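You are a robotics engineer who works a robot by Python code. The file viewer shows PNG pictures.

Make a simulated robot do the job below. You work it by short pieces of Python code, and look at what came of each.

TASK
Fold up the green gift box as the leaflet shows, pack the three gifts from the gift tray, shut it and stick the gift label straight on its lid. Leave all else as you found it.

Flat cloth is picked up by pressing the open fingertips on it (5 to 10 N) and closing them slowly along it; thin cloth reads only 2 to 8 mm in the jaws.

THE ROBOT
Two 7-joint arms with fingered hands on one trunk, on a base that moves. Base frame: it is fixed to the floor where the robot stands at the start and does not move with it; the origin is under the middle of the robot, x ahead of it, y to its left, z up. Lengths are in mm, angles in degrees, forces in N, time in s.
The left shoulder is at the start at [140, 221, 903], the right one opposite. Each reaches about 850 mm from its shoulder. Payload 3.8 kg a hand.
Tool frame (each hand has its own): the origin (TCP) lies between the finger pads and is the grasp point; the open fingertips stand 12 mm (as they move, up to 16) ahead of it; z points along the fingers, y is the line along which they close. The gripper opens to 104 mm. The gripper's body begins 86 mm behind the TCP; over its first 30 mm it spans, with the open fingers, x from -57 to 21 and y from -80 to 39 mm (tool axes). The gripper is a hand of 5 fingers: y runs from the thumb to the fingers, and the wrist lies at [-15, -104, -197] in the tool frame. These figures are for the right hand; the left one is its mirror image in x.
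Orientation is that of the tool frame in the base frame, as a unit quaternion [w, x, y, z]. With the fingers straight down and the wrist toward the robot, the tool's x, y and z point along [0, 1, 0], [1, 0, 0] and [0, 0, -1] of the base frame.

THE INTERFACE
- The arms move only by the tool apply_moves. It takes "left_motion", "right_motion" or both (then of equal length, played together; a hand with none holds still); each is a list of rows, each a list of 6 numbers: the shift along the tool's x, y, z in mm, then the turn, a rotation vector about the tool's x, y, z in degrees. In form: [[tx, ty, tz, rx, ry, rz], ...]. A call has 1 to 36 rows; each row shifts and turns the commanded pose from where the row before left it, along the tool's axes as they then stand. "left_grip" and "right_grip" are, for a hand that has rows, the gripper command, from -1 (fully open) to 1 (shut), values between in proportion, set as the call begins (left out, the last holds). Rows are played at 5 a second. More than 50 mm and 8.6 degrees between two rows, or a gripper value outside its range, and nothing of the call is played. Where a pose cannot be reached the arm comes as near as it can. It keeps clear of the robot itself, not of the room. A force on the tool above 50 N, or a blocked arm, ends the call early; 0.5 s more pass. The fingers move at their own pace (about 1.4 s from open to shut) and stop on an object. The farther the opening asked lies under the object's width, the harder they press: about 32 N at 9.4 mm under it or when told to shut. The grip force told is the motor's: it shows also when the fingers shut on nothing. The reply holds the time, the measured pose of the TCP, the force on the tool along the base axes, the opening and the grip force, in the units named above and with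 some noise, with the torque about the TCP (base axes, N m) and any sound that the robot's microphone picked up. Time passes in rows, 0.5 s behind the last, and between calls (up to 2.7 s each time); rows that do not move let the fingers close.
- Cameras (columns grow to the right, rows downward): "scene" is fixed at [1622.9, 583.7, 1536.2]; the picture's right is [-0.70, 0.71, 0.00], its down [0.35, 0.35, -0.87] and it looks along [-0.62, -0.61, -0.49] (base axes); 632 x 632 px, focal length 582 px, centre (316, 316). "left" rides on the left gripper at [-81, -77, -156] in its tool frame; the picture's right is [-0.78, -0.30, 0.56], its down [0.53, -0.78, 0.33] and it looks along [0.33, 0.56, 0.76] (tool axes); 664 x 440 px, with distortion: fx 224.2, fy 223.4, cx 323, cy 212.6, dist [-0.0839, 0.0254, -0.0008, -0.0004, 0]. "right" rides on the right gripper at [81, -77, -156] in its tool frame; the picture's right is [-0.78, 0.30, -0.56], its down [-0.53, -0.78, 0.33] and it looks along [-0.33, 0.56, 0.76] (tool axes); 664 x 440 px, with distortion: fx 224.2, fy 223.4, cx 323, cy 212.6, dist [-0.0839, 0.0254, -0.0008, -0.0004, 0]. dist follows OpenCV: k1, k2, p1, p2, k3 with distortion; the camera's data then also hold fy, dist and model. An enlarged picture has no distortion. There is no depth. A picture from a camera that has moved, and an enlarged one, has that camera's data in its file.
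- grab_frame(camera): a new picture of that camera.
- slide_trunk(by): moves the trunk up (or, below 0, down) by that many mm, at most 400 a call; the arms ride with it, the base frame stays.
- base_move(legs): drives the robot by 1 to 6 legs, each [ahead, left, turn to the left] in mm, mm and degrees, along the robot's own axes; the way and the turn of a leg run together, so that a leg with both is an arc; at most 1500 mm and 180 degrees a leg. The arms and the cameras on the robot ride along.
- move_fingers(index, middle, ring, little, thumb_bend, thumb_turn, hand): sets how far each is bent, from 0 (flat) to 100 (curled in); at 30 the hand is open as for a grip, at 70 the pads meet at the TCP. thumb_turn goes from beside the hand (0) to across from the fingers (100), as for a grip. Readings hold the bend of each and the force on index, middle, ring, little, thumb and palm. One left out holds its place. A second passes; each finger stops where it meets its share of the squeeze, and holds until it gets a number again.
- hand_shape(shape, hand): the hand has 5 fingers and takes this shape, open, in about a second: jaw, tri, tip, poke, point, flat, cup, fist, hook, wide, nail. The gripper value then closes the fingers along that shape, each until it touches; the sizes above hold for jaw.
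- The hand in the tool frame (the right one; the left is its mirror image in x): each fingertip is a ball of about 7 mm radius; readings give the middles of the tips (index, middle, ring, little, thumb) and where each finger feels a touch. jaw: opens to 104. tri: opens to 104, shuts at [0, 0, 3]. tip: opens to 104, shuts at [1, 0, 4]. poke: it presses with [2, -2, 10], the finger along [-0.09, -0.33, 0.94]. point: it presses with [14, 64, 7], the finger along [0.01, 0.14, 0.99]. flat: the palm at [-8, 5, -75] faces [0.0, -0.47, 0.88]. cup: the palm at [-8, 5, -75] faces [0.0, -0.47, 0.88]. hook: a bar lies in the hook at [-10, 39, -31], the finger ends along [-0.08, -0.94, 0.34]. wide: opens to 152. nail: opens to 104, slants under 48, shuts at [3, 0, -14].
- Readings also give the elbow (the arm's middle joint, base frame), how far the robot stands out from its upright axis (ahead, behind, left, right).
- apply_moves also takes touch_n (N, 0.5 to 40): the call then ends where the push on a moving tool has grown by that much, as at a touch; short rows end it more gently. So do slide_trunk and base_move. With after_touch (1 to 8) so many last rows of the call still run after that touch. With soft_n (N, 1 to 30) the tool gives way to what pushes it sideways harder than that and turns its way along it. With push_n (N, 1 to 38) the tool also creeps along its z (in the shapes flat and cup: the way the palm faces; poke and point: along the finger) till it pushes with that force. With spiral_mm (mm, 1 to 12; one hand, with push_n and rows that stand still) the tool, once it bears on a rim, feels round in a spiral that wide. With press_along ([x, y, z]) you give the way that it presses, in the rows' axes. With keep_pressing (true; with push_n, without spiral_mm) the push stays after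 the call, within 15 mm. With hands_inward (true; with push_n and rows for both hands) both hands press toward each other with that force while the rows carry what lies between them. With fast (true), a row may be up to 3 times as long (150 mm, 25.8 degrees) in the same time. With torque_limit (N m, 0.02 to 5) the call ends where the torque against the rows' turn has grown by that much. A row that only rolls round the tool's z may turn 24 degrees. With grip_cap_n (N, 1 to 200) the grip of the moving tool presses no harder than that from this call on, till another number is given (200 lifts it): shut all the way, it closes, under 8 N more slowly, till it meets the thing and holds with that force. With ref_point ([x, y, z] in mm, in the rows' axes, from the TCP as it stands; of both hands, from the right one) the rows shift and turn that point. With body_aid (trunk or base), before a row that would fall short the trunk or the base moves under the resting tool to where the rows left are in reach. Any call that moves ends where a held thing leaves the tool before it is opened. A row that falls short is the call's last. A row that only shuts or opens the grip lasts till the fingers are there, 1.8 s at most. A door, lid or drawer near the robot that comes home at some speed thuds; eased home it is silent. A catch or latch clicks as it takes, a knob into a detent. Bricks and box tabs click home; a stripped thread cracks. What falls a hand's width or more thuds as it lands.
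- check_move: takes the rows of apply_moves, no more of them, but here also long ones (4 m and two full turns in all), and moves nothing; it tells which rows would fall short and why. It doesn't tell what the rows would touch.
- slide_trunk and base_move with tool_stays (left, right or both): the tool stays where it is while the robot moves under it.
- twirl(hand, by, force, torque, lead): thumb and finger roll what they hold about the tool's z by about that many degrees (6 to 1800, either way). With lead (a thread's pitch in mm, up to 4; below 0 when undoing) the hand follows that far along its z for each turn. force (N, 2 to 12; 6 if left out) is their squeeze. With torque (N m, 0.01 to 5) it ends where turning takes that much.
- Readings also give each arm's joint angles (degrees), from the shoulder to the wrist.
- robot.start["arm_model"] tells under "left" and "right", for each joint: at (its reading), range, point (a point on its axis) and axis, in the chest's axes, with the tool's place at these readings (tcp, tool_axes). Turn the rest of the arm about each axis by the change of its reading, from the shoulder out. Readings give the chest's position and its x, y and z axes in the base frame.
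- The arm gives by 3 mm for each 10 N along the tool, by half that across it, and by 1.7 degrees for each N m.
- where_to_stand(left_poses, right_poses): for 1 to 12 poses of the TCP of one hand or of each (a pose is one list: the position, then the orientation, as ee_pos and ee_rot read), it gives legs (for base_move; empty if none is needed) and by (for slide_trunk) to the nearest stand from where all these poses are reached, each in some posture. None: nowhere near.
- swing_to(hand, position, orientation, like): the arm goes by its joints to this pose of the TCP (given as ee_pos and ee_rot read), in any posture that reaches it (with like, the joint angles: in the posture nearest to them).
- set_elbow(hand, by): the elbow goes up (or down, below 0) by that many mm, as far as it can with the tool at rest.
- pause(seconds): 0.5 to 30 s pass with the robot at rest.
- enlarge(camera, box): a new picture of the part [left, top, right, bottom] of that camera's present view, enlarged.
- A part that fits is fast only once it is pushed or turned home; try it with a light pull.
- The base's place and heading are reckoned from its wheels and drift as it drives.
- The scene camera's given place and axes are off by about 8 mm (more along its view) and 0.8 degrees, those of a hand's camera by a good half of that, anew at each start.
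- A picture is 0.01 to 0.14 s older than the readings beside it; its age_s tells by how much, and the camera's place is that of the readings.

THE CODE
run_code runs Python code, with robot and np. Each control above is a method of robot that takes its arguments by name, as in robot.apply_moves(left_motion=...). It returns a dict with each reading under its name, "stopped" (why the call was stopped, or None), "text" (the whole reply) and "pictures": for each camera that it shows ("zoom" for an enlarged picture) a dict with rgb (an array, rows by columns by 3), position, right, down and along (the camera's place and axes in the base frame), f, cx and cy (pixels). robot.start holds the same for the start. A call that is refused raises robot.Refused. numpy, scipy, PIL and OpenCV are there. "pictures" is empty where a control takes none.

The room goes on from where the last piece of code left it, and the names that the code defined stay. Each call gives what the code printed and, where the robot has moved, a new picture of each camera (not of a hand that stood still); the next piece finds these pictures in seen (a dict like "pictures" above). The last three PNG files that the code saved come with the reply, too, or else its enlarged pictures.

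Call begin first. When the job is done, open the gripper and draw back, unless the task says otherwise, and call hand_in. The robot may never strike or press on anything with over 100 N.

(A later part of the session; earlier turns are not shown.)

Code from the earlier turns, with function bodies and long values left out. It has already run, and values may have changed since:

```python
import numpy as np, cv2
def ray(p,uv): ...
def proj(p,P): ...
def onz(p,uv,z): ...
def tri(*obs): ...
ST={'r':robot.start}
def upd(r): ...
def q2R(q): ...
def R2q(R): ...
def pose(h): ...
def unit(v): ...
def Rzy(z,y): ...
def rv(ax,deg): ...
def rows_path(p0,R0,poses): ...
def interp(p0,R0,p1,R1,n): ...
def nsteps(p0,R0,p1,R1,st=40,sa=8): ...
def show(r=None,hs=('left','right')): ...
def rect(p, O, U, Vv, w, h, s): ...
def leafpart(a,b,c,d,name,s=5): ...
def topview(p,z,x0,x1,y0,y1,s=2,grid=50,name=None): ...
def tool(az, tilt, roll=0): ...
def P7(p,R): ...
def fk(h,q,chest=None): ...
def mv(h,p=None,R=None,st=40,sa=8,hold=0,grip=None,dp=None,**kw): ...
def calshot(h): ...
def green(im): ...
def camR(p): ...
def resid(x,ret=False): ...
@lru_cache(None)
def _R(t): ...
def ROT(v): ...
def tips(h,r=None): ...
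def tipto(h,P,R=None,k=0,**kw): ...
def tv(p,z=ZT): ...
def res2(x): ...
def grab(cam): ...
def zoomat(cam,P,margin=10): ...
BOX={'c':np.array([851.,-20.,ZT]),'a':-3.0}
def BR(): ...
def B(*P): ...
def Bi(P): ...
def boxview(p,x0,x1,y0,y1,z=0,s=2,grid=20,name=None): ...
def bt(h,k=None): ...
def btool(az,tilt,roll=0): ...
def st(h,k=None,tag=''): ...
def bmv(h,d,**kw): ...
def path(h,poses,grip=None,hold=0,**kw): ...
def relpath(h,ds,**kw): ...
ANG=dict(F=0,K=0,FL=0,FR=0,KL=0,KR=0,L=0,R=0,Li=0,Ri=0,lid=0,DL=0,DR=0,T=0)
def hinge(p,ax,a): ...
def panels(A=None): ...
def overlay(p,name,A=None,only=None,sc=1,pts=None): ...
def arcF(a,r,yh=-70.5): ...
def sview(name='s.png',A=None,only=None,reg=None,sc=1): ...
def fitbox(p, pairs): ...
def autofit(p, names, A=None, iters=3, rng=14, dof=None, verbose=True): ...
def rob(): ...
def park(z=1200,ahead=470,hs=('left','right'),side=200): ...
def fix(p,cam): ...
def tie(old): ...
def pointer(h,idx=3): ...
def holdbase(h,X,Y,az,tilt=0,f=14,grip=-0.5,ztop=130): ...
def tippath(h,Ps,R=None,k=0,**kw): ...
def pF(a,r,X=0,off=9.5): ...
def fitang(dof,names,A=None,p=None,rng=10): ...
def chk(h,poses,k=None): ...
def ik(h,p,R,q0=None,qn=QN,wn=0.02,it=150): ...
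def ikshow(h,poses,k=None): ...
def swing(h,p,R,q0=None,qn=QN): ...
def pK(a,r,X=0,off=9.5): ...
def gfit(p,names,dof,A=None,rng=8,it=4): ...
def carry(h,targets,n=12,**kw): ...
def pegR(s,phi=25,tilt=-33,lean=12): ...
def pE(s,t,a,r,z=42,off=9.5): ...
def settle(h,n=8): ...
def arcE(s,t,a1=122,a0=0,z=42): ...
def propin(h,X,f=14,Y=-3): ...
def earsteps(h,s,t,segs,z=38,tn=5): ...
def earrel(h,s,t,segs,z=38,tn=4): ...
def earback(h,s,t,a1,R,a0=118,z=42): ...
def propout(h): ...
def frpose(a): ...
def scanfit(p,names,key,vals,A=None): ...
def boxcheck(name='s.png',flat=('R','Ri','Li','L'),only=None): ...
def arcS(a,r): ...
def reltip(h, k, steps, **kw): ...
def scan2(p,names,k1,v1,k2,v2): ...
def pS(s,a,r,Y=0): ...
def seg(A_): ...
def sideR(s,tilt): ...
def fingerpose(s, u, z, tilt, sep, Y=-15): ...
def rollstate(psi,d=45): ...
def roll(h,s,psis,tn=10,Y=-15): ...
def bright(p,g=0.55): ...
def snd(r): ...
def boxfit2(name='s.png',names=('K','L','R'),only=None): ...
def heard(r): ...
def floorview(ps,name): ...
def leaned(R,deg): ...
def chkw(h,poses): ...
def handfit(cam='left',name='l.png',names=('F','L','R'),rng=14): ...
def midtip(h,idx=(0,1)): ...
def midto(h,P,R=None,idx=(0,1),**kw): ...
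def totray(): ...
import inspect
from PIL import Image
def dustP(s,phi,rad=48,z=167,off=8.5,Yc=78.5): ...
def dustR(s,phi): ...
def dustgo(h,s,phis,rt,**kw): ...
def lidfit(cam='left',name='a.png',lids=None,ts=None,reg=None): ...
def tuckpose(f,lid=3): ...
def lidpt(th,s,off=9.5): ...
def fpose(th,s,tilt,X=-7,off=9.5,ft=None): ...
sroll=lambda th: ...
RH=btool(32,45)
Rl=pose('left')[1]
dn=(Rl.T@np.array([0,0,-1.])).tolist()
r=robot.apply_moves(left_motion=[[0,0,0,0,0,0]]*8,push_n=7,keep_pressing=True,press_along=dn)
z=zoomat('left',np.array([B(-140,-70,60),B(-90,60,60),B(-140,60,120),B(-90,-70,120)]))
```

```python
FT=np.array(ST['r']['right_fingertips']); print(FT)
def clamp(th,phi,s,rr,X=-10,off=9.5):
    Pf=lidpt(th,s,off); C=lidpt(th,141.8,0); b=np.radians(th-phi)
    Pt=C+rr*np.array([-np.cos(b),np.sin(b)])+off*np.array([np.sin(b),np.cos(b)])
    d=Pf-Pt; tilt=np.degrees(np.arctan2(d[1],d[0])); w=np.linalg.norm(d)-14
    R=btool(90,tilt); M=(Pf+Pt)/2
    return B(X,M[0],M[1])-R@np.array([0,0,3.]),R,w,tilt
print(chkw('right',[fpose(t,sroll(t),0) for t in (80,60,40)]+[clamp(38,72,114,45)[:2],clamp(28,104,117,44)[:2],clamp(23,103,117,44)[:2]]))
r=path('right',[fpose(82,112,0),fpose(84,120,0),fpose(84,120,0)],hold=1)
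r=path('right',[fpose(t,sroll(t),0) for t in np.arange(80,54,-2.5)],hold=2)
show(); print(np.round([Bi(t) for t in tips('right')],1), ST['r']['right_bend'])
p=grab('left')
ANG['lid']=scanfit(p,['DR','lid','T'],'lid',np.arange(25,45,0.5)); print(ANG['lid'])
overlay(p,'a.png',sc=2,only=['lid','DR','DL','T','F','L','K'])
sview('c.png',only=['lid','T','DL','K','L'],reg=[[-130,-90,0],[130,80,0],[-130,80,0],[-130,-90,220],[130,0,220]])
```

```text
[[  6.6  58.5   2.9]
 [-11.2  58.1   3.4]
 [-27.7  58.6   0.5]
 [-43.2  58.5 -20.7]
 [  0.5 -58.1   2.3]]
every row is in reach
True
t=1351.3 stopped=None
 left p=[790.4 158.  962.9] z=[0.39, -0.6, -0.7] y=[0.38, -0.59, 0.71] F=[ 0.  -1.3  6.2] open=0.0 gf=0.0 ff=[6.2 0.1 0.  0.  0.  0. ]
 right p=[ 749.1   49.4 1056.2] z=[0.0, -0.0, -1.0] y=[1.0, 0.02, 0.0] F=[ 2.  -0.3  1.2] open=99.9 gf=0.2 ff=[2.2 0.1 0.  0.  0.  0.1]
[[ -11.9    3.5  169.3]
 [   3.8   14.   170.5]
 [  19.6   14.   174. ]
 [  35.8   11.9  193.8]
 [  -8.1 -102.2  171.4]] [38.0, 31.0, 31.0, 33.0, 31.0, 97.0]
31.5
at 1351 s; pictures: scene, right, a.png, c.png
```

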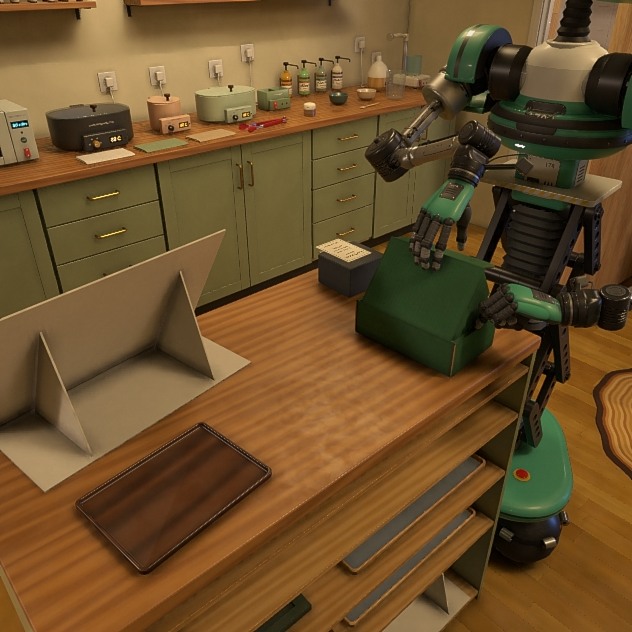

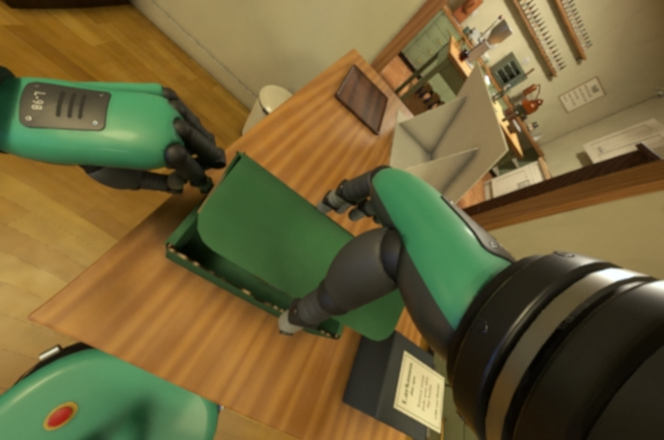

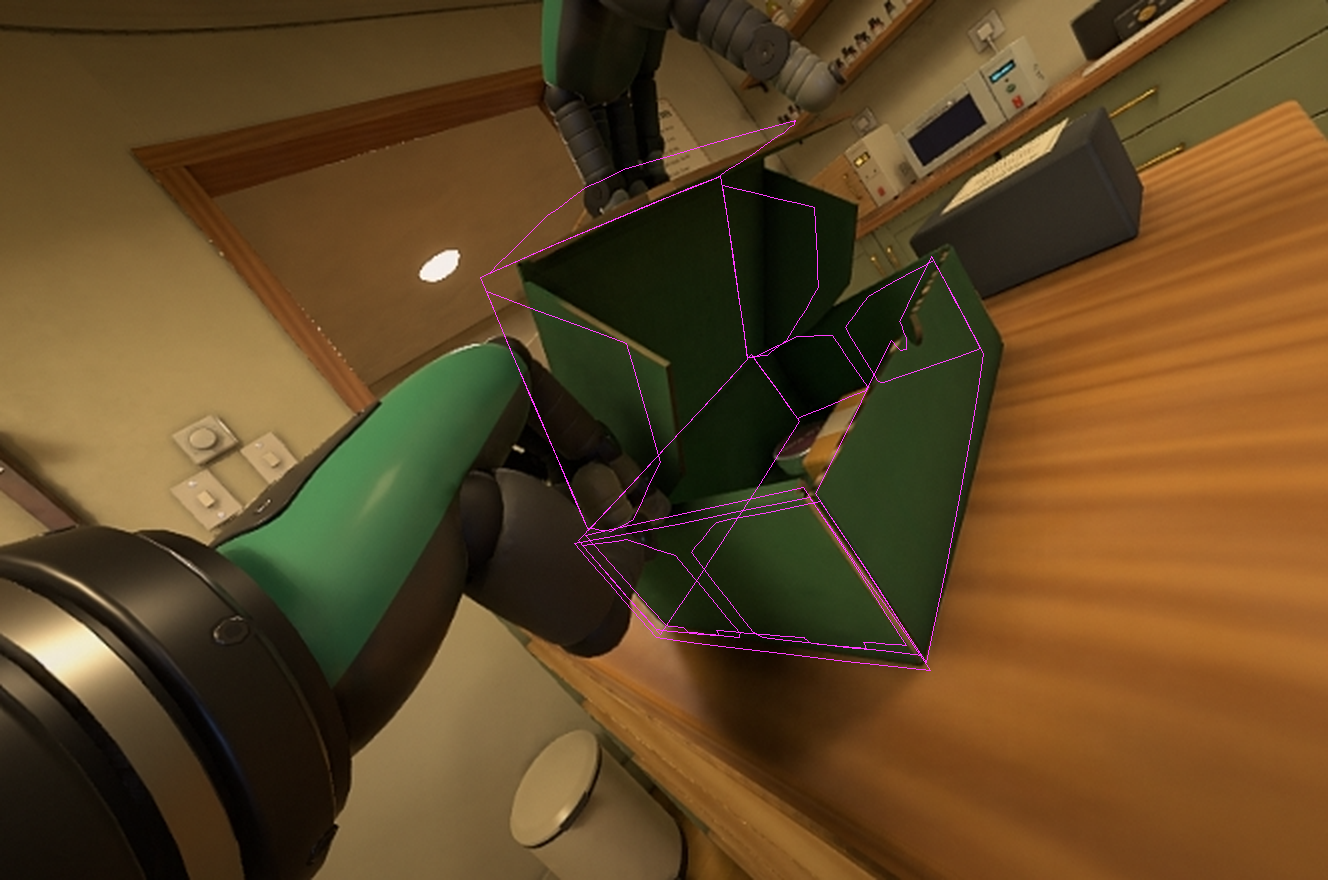

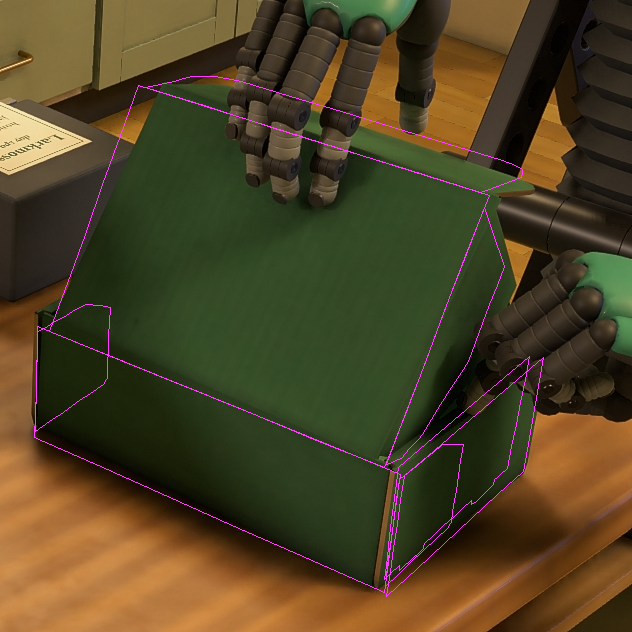

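```python
def fitall(p,lids,ts,name='a.png',box=True):
    if box:
        for rng in (12,6): autofit(p,('F','L'),rng=rng,verbose=(rng==6))
    ANG['lid']=scanfit(p,['DL','DR'],'lid',lids)
    ANG['T']=scanfit(p,['T'],'T',ts)
    print('lid',ANG['lid'],'T',ANG['T'],BOX)
    overlay(p,name,sc=2,only=['lid','DR','DL','T','F','L','K'])
z=zoomat('left',np.array([B(-115,-100,0),B(115,-100,0),B(-115,60,0),B(-105,0,200),B(105,-90,190)]))
fitall(z,np.arange(30,50,0.5),np.arange(60,85,1.))
sview('c.png',only=['lid','T','DL','K','L'],reg=[[-130,-90,0],[130,80,0],[-130,80,0],[-130,-90,220],[130,0,220]])
r=robot.pause(seconds=1);upd(r)
show(); print(np.round([Bi(t) for t in tips('right')],1), ST['r']['right_bend'])
```

```text
fit [788.5  38.3 -92.2] n 106 med 0.56
lid 40.0 T 68.0 {'c': array([788.5,  38.3, 882.4]), 'a': np.float64(-92.16181687235667)}
t=1352.3 stopped=None
 left p=[790.5 157.8 962.9] z=[0.39, -0.6, -0.7] y=[0.38, -0.59, 0.71] F=[-0.1  0.1  6.1] open=0.0 gf=0.1 ff=[6.2 0.  0.  0.  0.  0. ]
 right p=[ 749.    49.3 1056.5] z=[0.0, -0.0, -1.0] y=[1.0, 0.02, 0.0] F=[ 0.8 -0.6  1.1] open=96.5 gf=0.1 ff=[1.6 0.1 0.1 0.1 0.  0.1]
[[-17.9   7.3 168.2]
 [ -1.6  18.7 170.8]
 [ 14.2  19.6 174.3]
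 [ 30.5  18.5 194.1]
 [ -6.7 -97.9 171.7]] [37.0, 31.0, 31.0, 33.0, 33.0, 97.0]
at 1352 s; pictures: scene, right, a.png, c.png
```

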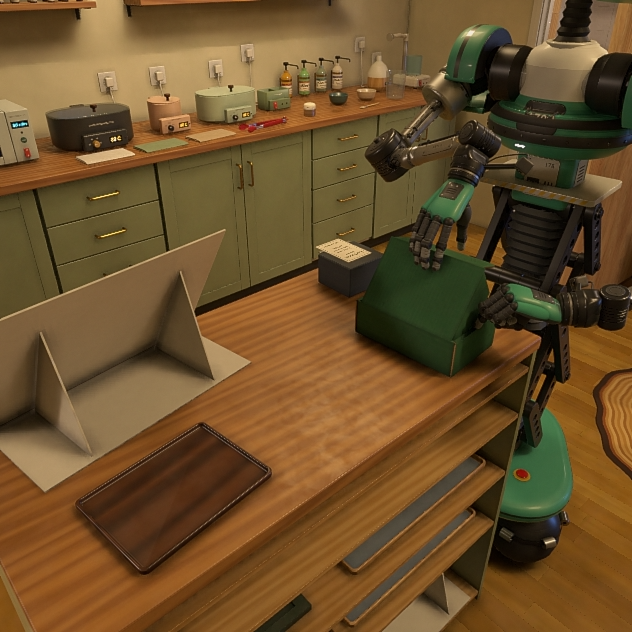

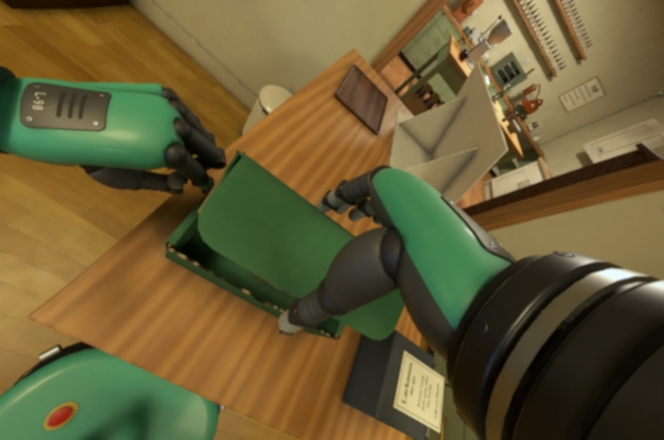

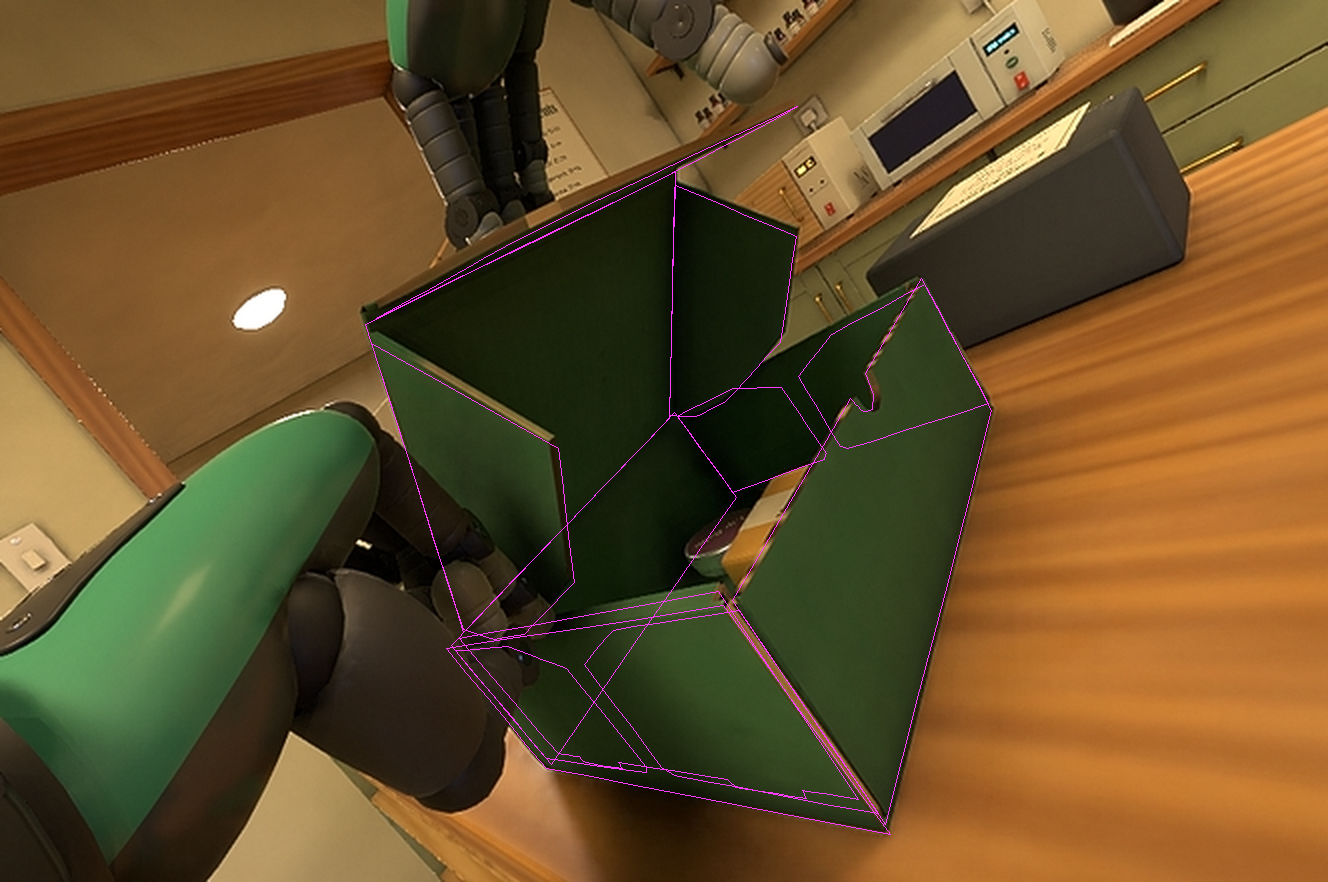

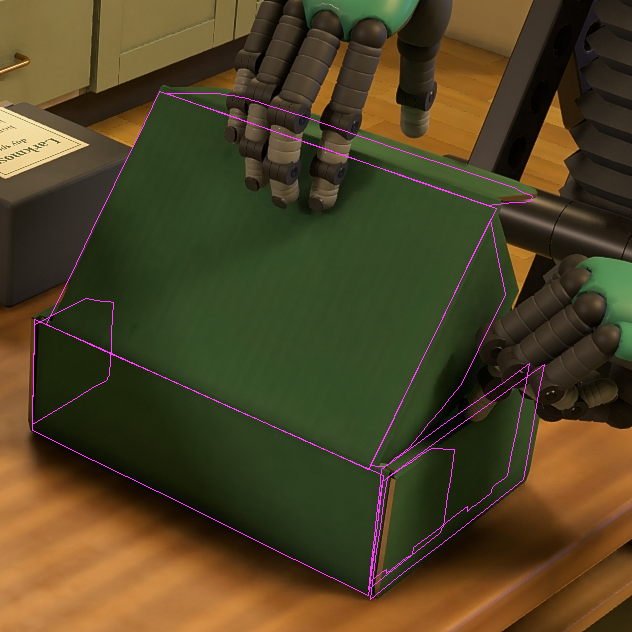

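```python
r=mv('right',dp=BR()@np.array([0,5.,0]),st=3)
r=robot.move_fingers(hand='right',index=46,middle=46,ring=46,little=46,thumb_bend=33,thumb_turn=100);upd(r)
r=robot.pause(seconds=1);upd(r)
show(); print(np.round([Bi(t) for t in tips('right')],1), ST['r']['right_bend'],ST['r']['right_fingertips'])
z=zoomat('left',np.array([B(-115,-100,0),B(115,-100,0),B(-115,60,0),B(-105,0,200),B(105,-90,190)]))
fitall(z,np.arange(35,55,0.5),np.arange(60,85,1.))
```

```text
t=1355.5 stopped=None
 left p=[790.3 158.6 962.8] z=[0.39, -0.6, -0.7] y=[0.38, -0.59, 0.71] F=[1.2 0.5 5.8] open=0.0 gf=0.1 ff=[5.4 0.  0.  0.  0.  0. ]
 right p=[ 754.3   49.8 1056.8] z=[0.0, -0.0, -1.0] y=[1.0, 0.02, -0.0] F=[2.9 0.  0.1] open=94.2 gf=0.8 ff=[0.  1.7 0.  0.  0.  0. ]
[[-21.8  18.4 171.2]
 [ -0.5   4.9 170.2]
 [ 15.7   3.4 173.4]
 [ 30.3   8.9 186.4]
 [ -7.2 -90.7 171.7]] [35.0, 45.0, 47.0, 46.0, 33.0, 98.0] [[8.6, 53.6, 3.2], [-11.9, 38.9, 4.2], [-28.0, 36.5, 1.1], [-42.9, 41.1, -11.9], [0.3, -56.2, 2.7]]
fit [787.1  39.1 -92.4] n 103 med 0.51
lid 41.0 T 68.0 {'c': array([787.1,  39.1, 882.4]), 'a': np.float64(-92.42939522426254)}
at 1356 s; pictures: scene, right, a.png
```

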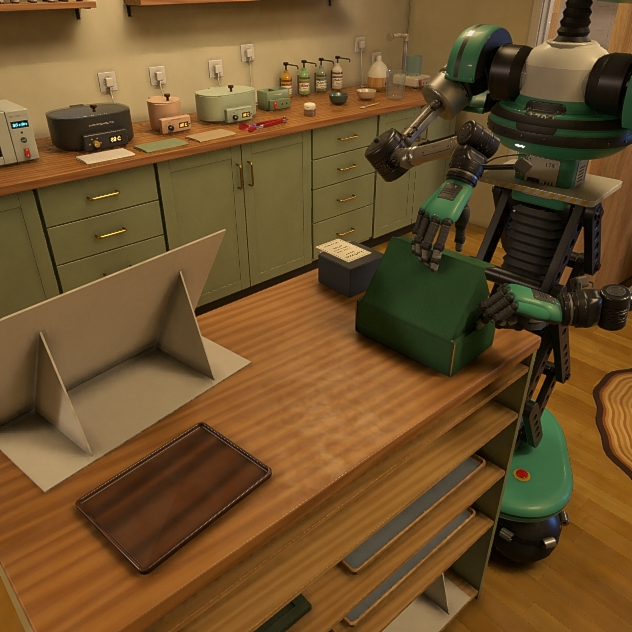

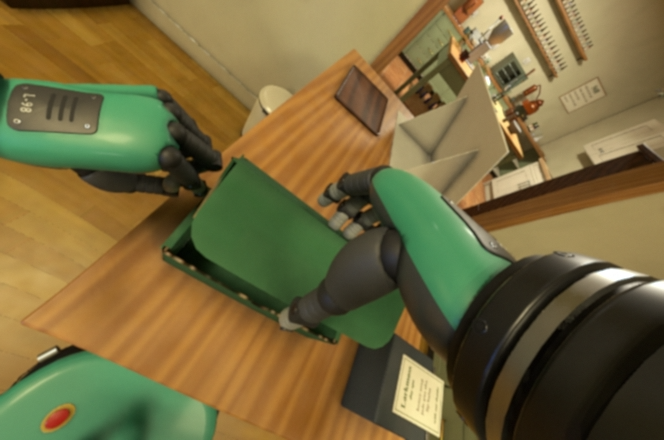

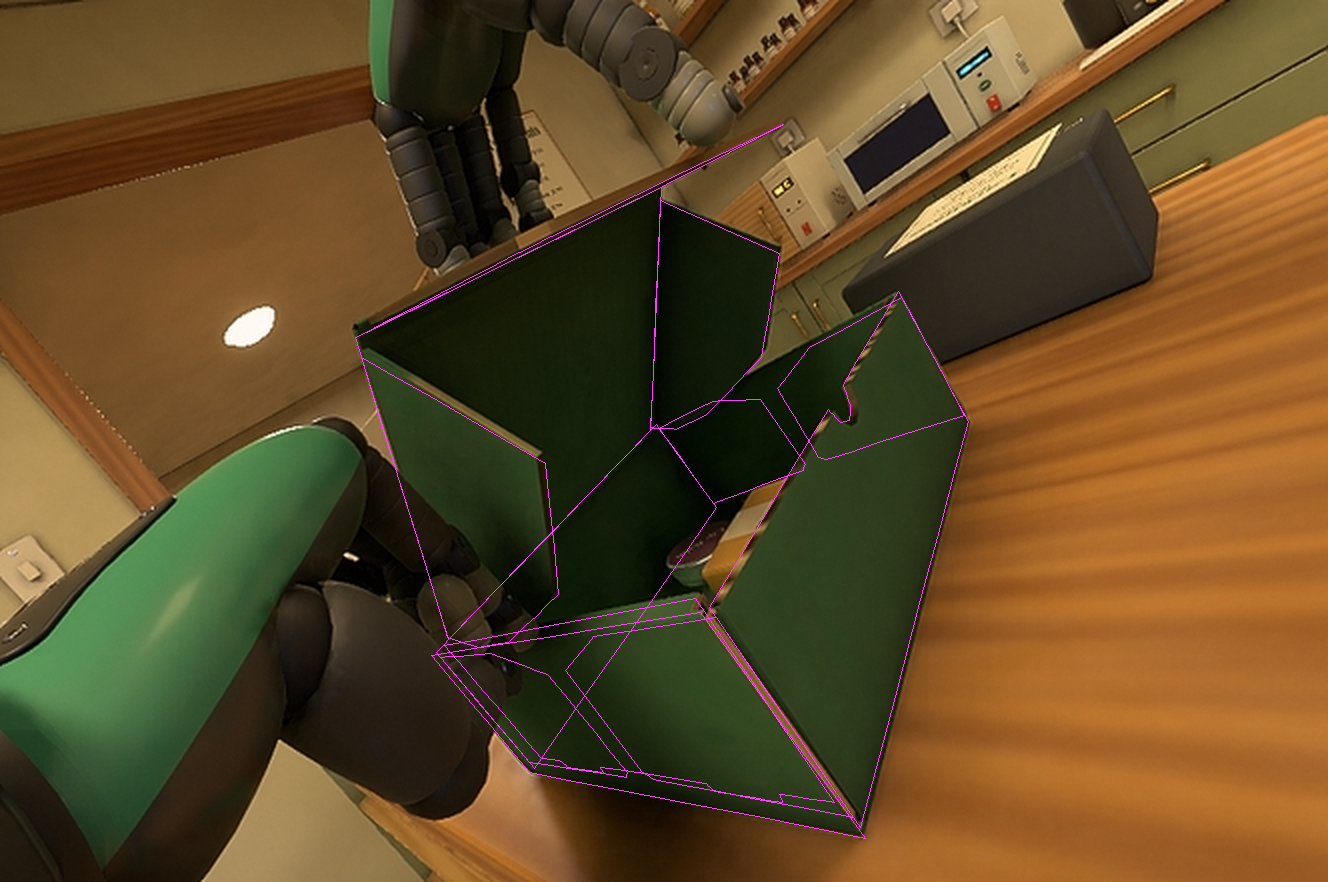

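```python
r=robot.move_fingers(hand='right',index=46);upd(r)
print(ST['r']['right_bend'],ST['r']['right_fingertips'])
def lidcoord(Pb):
    d=np.array([Pb[1]-74.5,Pb[2]-71.5]); L=np.linalg.norm(d); s=np.sqrt(L*L-9.5**2)
    return np.degrees(np.arctan2(d[1],-d[0]))-np.degrees(np.arctan2(9.5,s)), s
th,s=lidcoord(Bi(tips('right')[1])); print(th,s)
FT=np.array(ST['r']['right_fingertips']); fm=FT[1]
r=path('right',[fpose(t,np.interp(t,[40,th],[s-3,s]),0,X=-2,ft=fm) for t in np.linspace(th-2,40,5)],hold=2)
show(); print(np.round([Bi(t) for t in tips('right')],1), ST['r']['right_bend'],lidcoord(Bi(tips('right')[1])))
z=zoomat('left',np.array([B(-115,-100,0),B(115,-100,0),B(-115,60,0),B(-105,0,200),B(105,-90,190)]))
fitall(z,np.arange(42,60,0.5),np.arange(60,85,1.))
sview('c.png',only=['lid','T','DL','K','L'],reg=[[-130,-90,0],[130,80,0],[-130,80,0],[-130,-90,220],[130,0,220]])
```

```text
[45.0, 47.0, 46.0, 46.0, 33.0, 98.0] [[6.8, 38.8, 5.3], [-12.1, 37.2, 4.1], [-26.1, 38.6, 0.1], [-42.9, 41.1, -11.9], [0.3, -56.2, 2.7]]
50.11507141240636 120.9921149720482
t=1358.5 stopped=None
 left p=[790.  160.4 960.4] z=[0.39, -0.6, -0.7] y=[0.38, -0.59, 0.71] F=[-2.   2.9  6. ] open=0.0 gf=0.0 ff=[6.8 0.1 0.  0.  0.  0. ]
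 right p=[ 739.1   54.9 1039.1] z=[0.0, -0.0, -1.0] y=[1.0, -0.04, 0.0] F=[0.6 0.2 1.6] open=78.9 gf=1.0 ff=[0.  1.5 0.  0.1 0.  0.1]
[[ -18.7  -10.1  153.2]
 [  -1.2  -13.8  152.7]
 [  12.3  -10.   156.8]
 [  29.    -7.5  168.8]
 [ -13.9 -104.9  153.8]] [46.0, 48.0, 46.0, 46.0, 33.0, 98.0] (np.float64(38.04061622068281), np.float64(119.573260178478))
fit [787.9  38.6 -92.4] n 98 med 0.5
lid 52.5 T 64.0 {'c': array([787.9,  38.6, 882.4]), 'a': np.float64(-92.38003395729143)}
at 1359 s; pictures: scene, right, a.png, c.png
```

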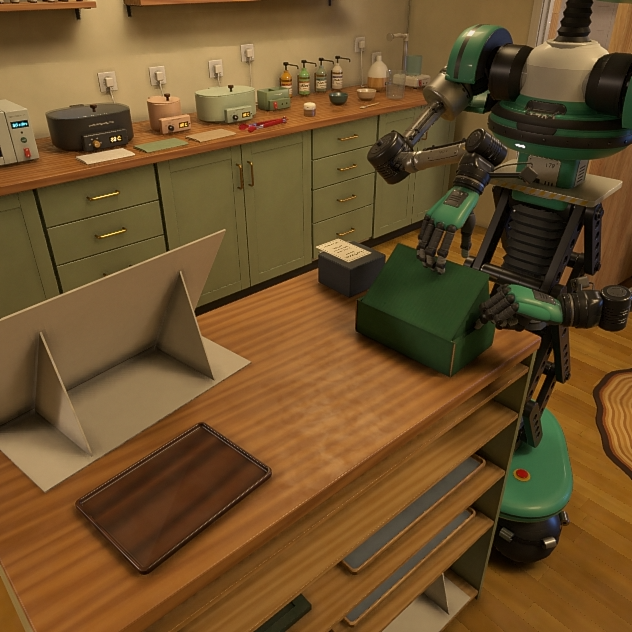

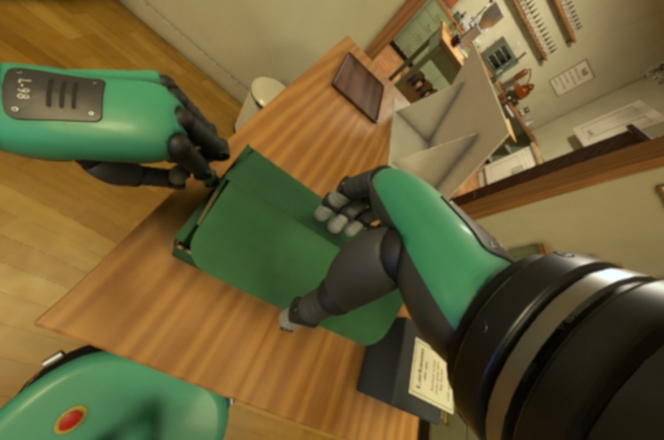

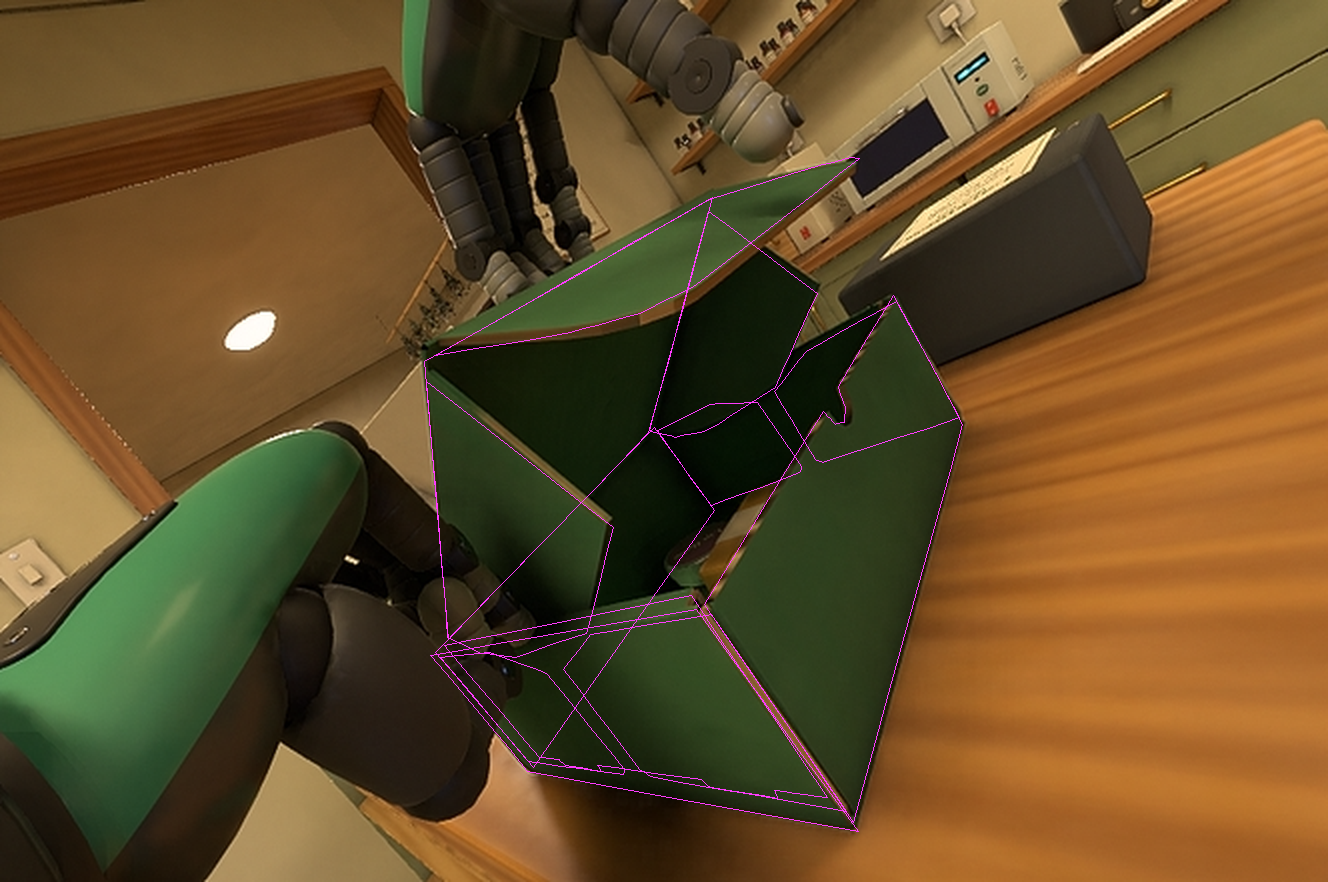

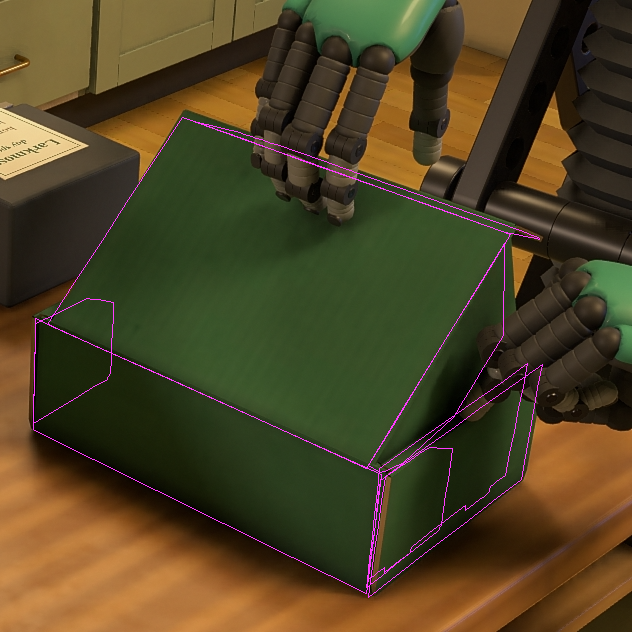

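```python
print(Bi(tips('left')[0]))
z=zoomat('scene',np.array([B(-150,-50,50),B(-90,50,50),B(-150,50,120),B(-90,-50,120)]))
Image.fromarray(bright(z)['rgb'] if isinstance(bright(z),dict) else bright(z)).save('a.png')
z=zoomat('right',np.array([B(-150,-80,50),B(-80,50,50),B(-150,50,120),B(-80,-80,120)]))
Image.fromarray(bright(z)['rgb'] if isinstance(bright(z),dict) else bright(z)).resize((1328,880)).save('b.png')
```

```text
[-115.9   -1.2   78.2]
at 1359 s; pictures: a.png, b.png
```

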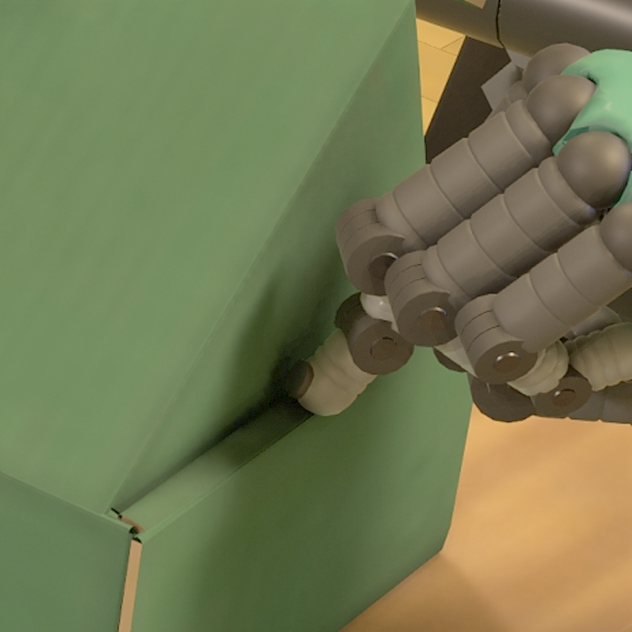

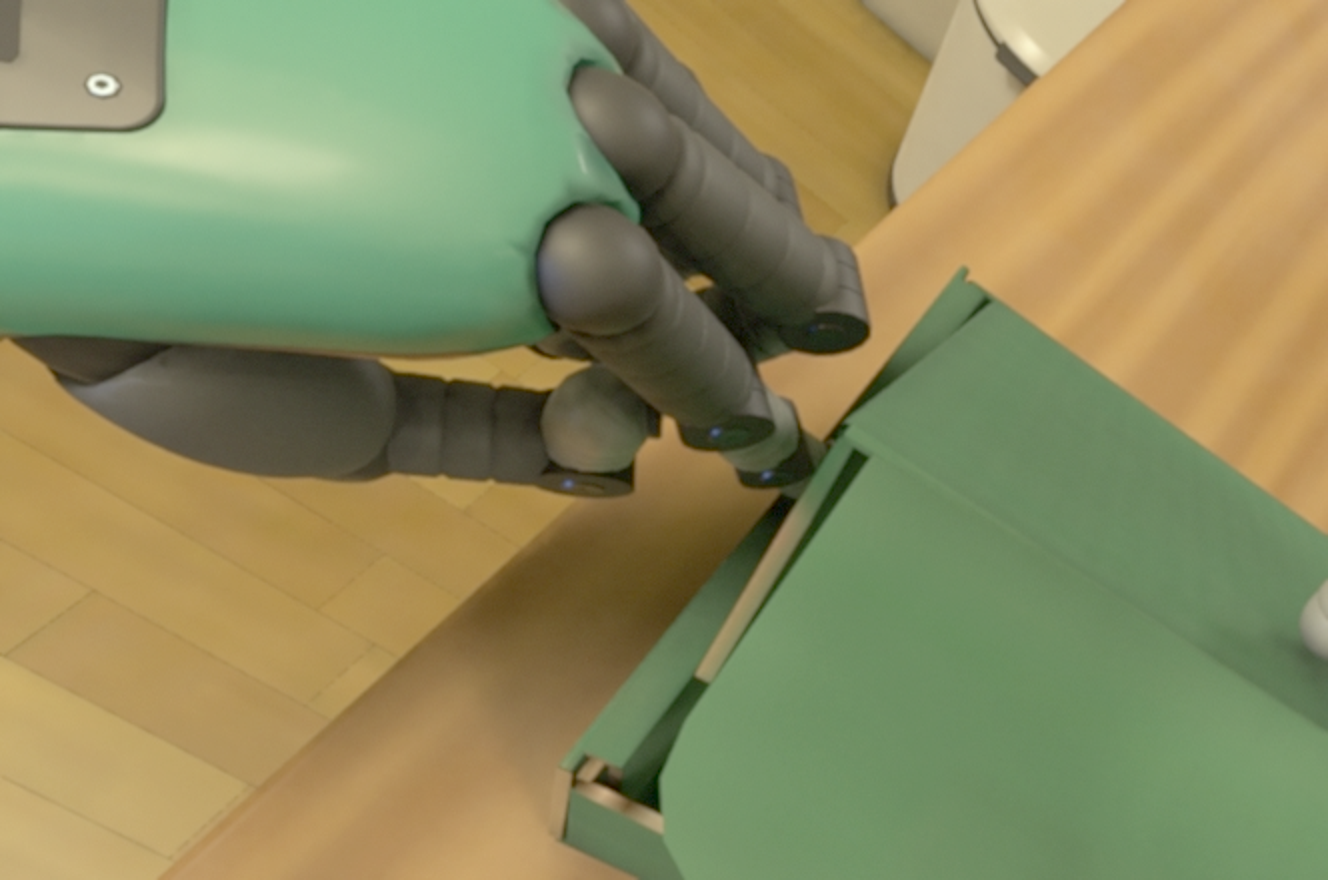

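```python
from scipy.optimize import brentq
def clamppose(th,phi,s,X=-2):
    FT=np.array(ST['r']['right_fingertips']); fm=FT[1]; ft=FT[4]
    Pf=lidpt(th,s); C=lidpt(th,142.5,0); b=np.radians(th-phi)
    f=np.array([-np.cos(b),np.sin(b)]); g=np.array([np.sin(b),np.cos(b)])
    def thumb(tl):
        a=np.radians(tl); dy,dz=ft[1]-fm[1],ft[2]-fm[2]
        return Pf+dy*np.array([np.cos(a),np.sin(a)])+dz*np.array([np.sin(a),-np.cos(a)])
    tl=brentq(lambda t:(thumb(t)-C)@g-9.5,-20,62)
    R=btool(90,tl)
    return (B(X,Pf[0],Pf[1])-R@fm,R),tl,(thumb(tl)-C)@f
def clampstate():
    T_=[Bi(t) for t in tips('right')]
    th,s=lidcoord(T_[1]); C=lidpt(th,142.5,0); d=T_[4][1:]-C; L=np.linalg.norm(d); rr=np.sqrt(L*L-9.5**2)
    b=np.degrees(np.arctan2(d[1],-d[0]))-np.degrees(np.arctan2(9.5,rr))
    print('th %.1f s %.1f phi %.1f r %.1f'%(th,s,th-b,rr),'bend',ST['r']['right_bend'],'ff',ST['r']['right_finger forces'],'F',ST['r']['right_ft_force'],'| L',Bi(tips('left')[0]).round(1),ST['r']['left_ft_force'])
    return th,s,th-b,rr
r=robot.move_fingers(hand='right',thumb_bend=53);upd(r)
th,s,ph,rr=clampstate(); print(ST['r']['right_fingertips'])
ps=[clamppose(t,f,120) for t,f in [(38,64),(37.7,68),(37.3,72),(37,76)]]
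print([(round(q[1],1),round(q[2],1)) for q in ps])
r=path('right',[q[0] for q in ps],hold=1); clampstate()
r=robot.move_fingers(hand='right',thumb_bend=55);upd(r); clampstate()
ps=[clamppose(t,f,121) for t,f in [(36.3,79),(35.5,82),(34.7,85)]]
print([(round(q[1],1),round(q[2],1)) for q in ps])
r=path('right',[q[0] for q in ps],hold=1); clampstate()
z=zoomat('left',np.array([B(-115,-100,0),B(115,-100,0),B(-115,60,0),B(-105,0,200),B(105,-90,190)]))
fitall(z,np.arange(48,64,0.5),np.arange(70,100,1.))
```

```text
th 39.3 s 120.3 phi 59.1 r 41.1 bend [46.0, 49.0, 46.0, 46.0, 50.0, 100.0] ff [0.0, 1.4, 0.0, 0.0, 0.0, 0.0] F [-0.1, -0.3, 1.4] | L [-115.4   -0.8   77.4] [-1.2, 2.2, 6.4]
[[4.9, 38.6, 3.7], [-12.6, 34.8, 4.2], [-26.1, 38.6, 0.1], [-42.9, 41.1, -11.9], [-0.5, -30.3, 2.2]]
[(4.7, np.float64(41.5)), (7.8, np.float64(42.1)), (11.0, np.float64(42.8)), (14.3, np.float64(43.6))]
th 35.8 s 120.5 phi 73.4 r 41.0 bend [46.0, 49.0, 46.0, 46.0, 51.0, 100.0] ff [0.0, 0.0, 0.0, 0.1, 1.8, 0.1] F [-2.8, -1.2, 2.3] | L [-115.4   -0.9   77.4] [-0.4, 2.0, 5.6]
th 36.3 s 120.9 phi 76.1 r 40.2 bend [46.0, 49.0, 46.0, 46.0, 52.0, 99.0] ff [0.0, 0.7, 0.0, 0.0, 2.1, 0.0] F [-1.1, -1.2, 1.4] | L [-115.5   -0.7   77.4] [-0.3, 1.5, 6.1]
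[(16.4, np.float64(40.9)), (19.5, np.float64(41.6)), (22.6, np.float64(42.3))]
th 36.5 s 122.0 phi 77.6 r 38.7 bend [46.0, 48.0, 46.0, 46.0, 53.0, 100.0] ff [0.0, 0.7, 0.1, 0.0, 1.3, 0.1] F [-0.9, -1.0, 1.9] | L [-115.6   -0.4   77.3] [-0.9, 1.0, 6.2]
fit [787.8  38.6 -92.4] n 109 med 0.51
lid 54.0 T 78.0 {'c': array([787.8,  38.6, 882.4]), 'a': np.float64(-92.41791143018608)}
at 1365 s; pictures: scene, right, a.png
```

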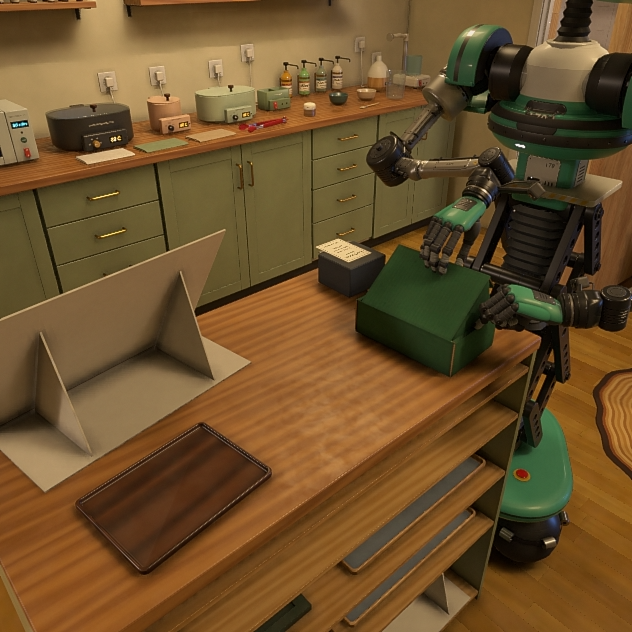

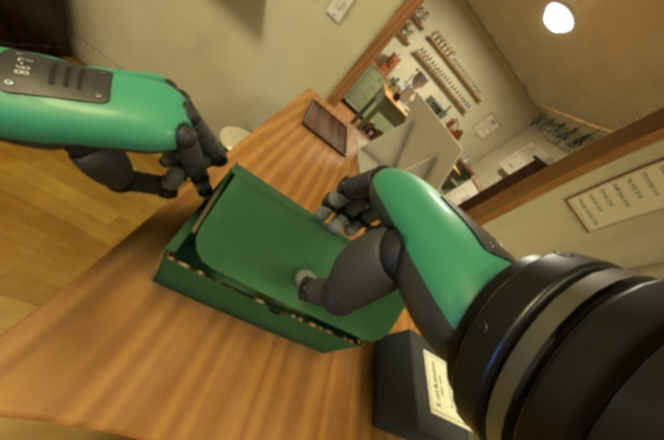

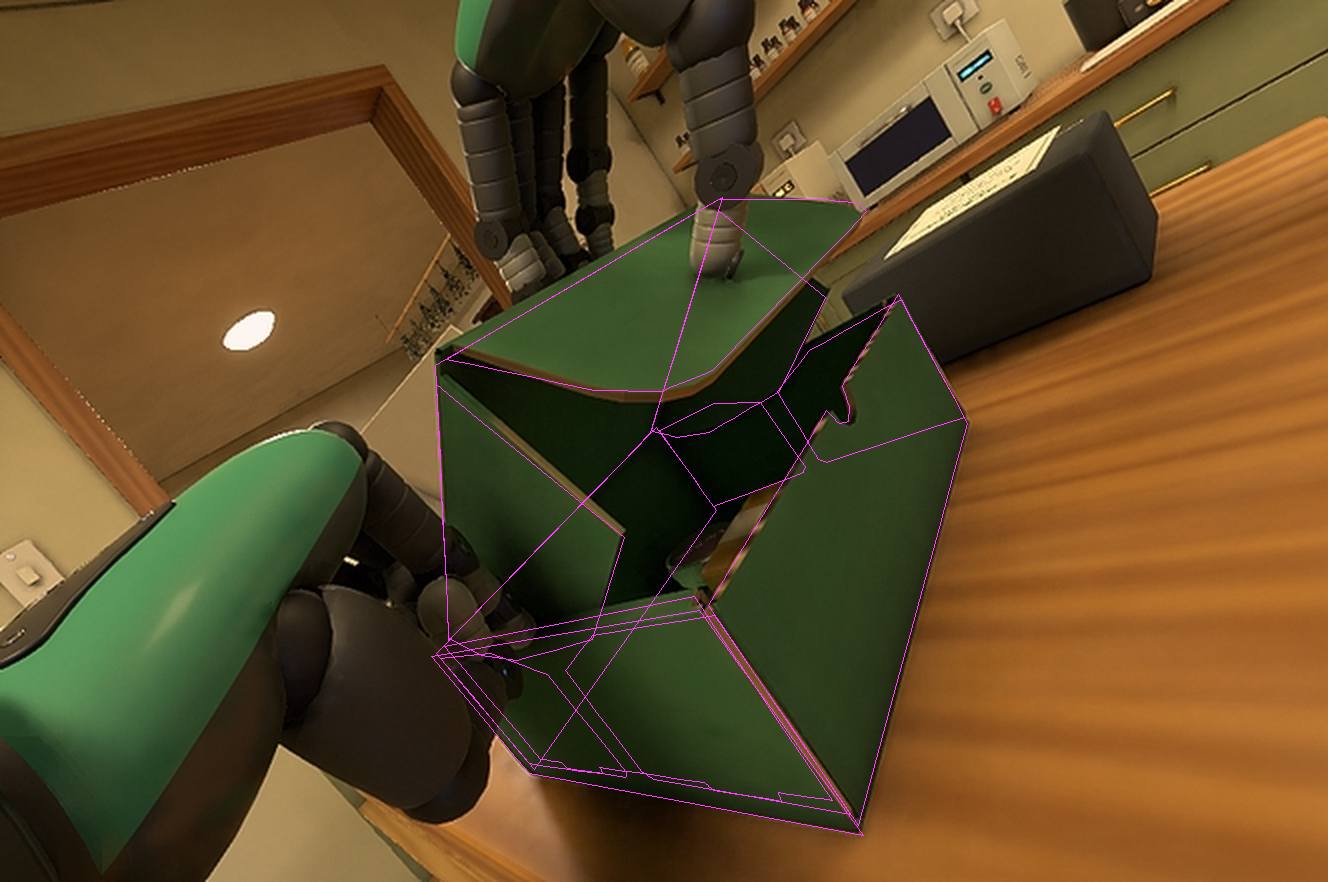

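```python
r=robot.move_fingers(hand='right',thumb_bend=57);upd(r); clampstate()
ps=[clamppose(t,f,122) for t,f in [(34.7,87),(34,90),(33.3,93)]]
print([(round(q[1],1),round(q[2],1)) for q in ps])
r=path('right',[q[0] for q in ps],hold=2); clampstate()
r=robot.move_fingers(hand='right',thumb_bend=59);upd(r); clampstate()
ps=[clamppose(t,f,122.5) for t,f in [(32.7,96),(32,99),(31.5,101)]]
print([(round(q[1],1),round(q[2],1)) for q in ps])
r=path('right',[q[0] for q in ps],hold=2); clampstate()
print(ST['r']['right_joint angles'])
z=zoomat('left',np.array([B(-115,-100,0),B(115,-100,0),B(-115,60,0),B(-105,0,200),B(105,-90,190)]))
fitall(z,np.arange(52,66,0.5),np.arange(80,110,1.))
```

```text
th 36.6 s 121.0 phi 77.0 r 44.6 bend [46.0, 49.0, 46.0, 46.0, 52.0, 100.0] ff [0.0, 0.0, 0.1, 0.0, 0.9, 0.0] F [-0.4, 0.0, 0.7] | L [-115.7   -0.5   77.3] [-1.1, 2.4, 6.0]
[(26.4, np.float64(47.6)), (29.6, np.float64(48.4)), (32.8, np.float64(49.2))]
th 33.5 s 122.9 phi 88.4 r 52.8 bend [46.0, 49.0, 46.0, 46.0, 50.0, 100.0] ff [0.0, 0.0, 0.0, 0.2, 2.4, 0.0] F [-1.7, 1.7, 1.3] | L [-115.9   -0.6   77.2] [-0.9, 2.6, 6.3]
th 34.0 s 122.4 phi 95.4 r 44.4 bend [46.0, 48.0, 46.0, 46.0, 54.0, 99.0] ff [0.1, 0.6, 0.0, 0.1, 2.6, 0.1] F [-2.3, 0.4, 1.2] | L [-115.5   -0.2   77.3] [0.2, 1.6, 6.4]
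[(34.5, np.float64(44.5)), (37.8, np.float64(45.4)), (40.0, np.float64(46.0))]
th 30.7 s 121.1 phi 101.5 r 44.6 bend [46.0, 49.0, 46.0, 46.0, 57.0, 100.0] ff [0.0, 0.4, 0.0, 0.0, 2.5, 0.0] F [-2.3, 0.9, 1.9] | L [-115.9   -0.3   76.9] [0.2, 1.1, 6.5]
[40.3, 23.7, -86.1, 111.4, -36.0, -87.3, 88.9]
fit [792.3  35.3 -90.3] n 106 med 0.51
lid 61.0 T 94.0 {'c': array([792.3,  35.3, 882.4]), 'a': np.float64(-90.30883158426222)}
at 1370 s; pictures: scene, right, a.png
```

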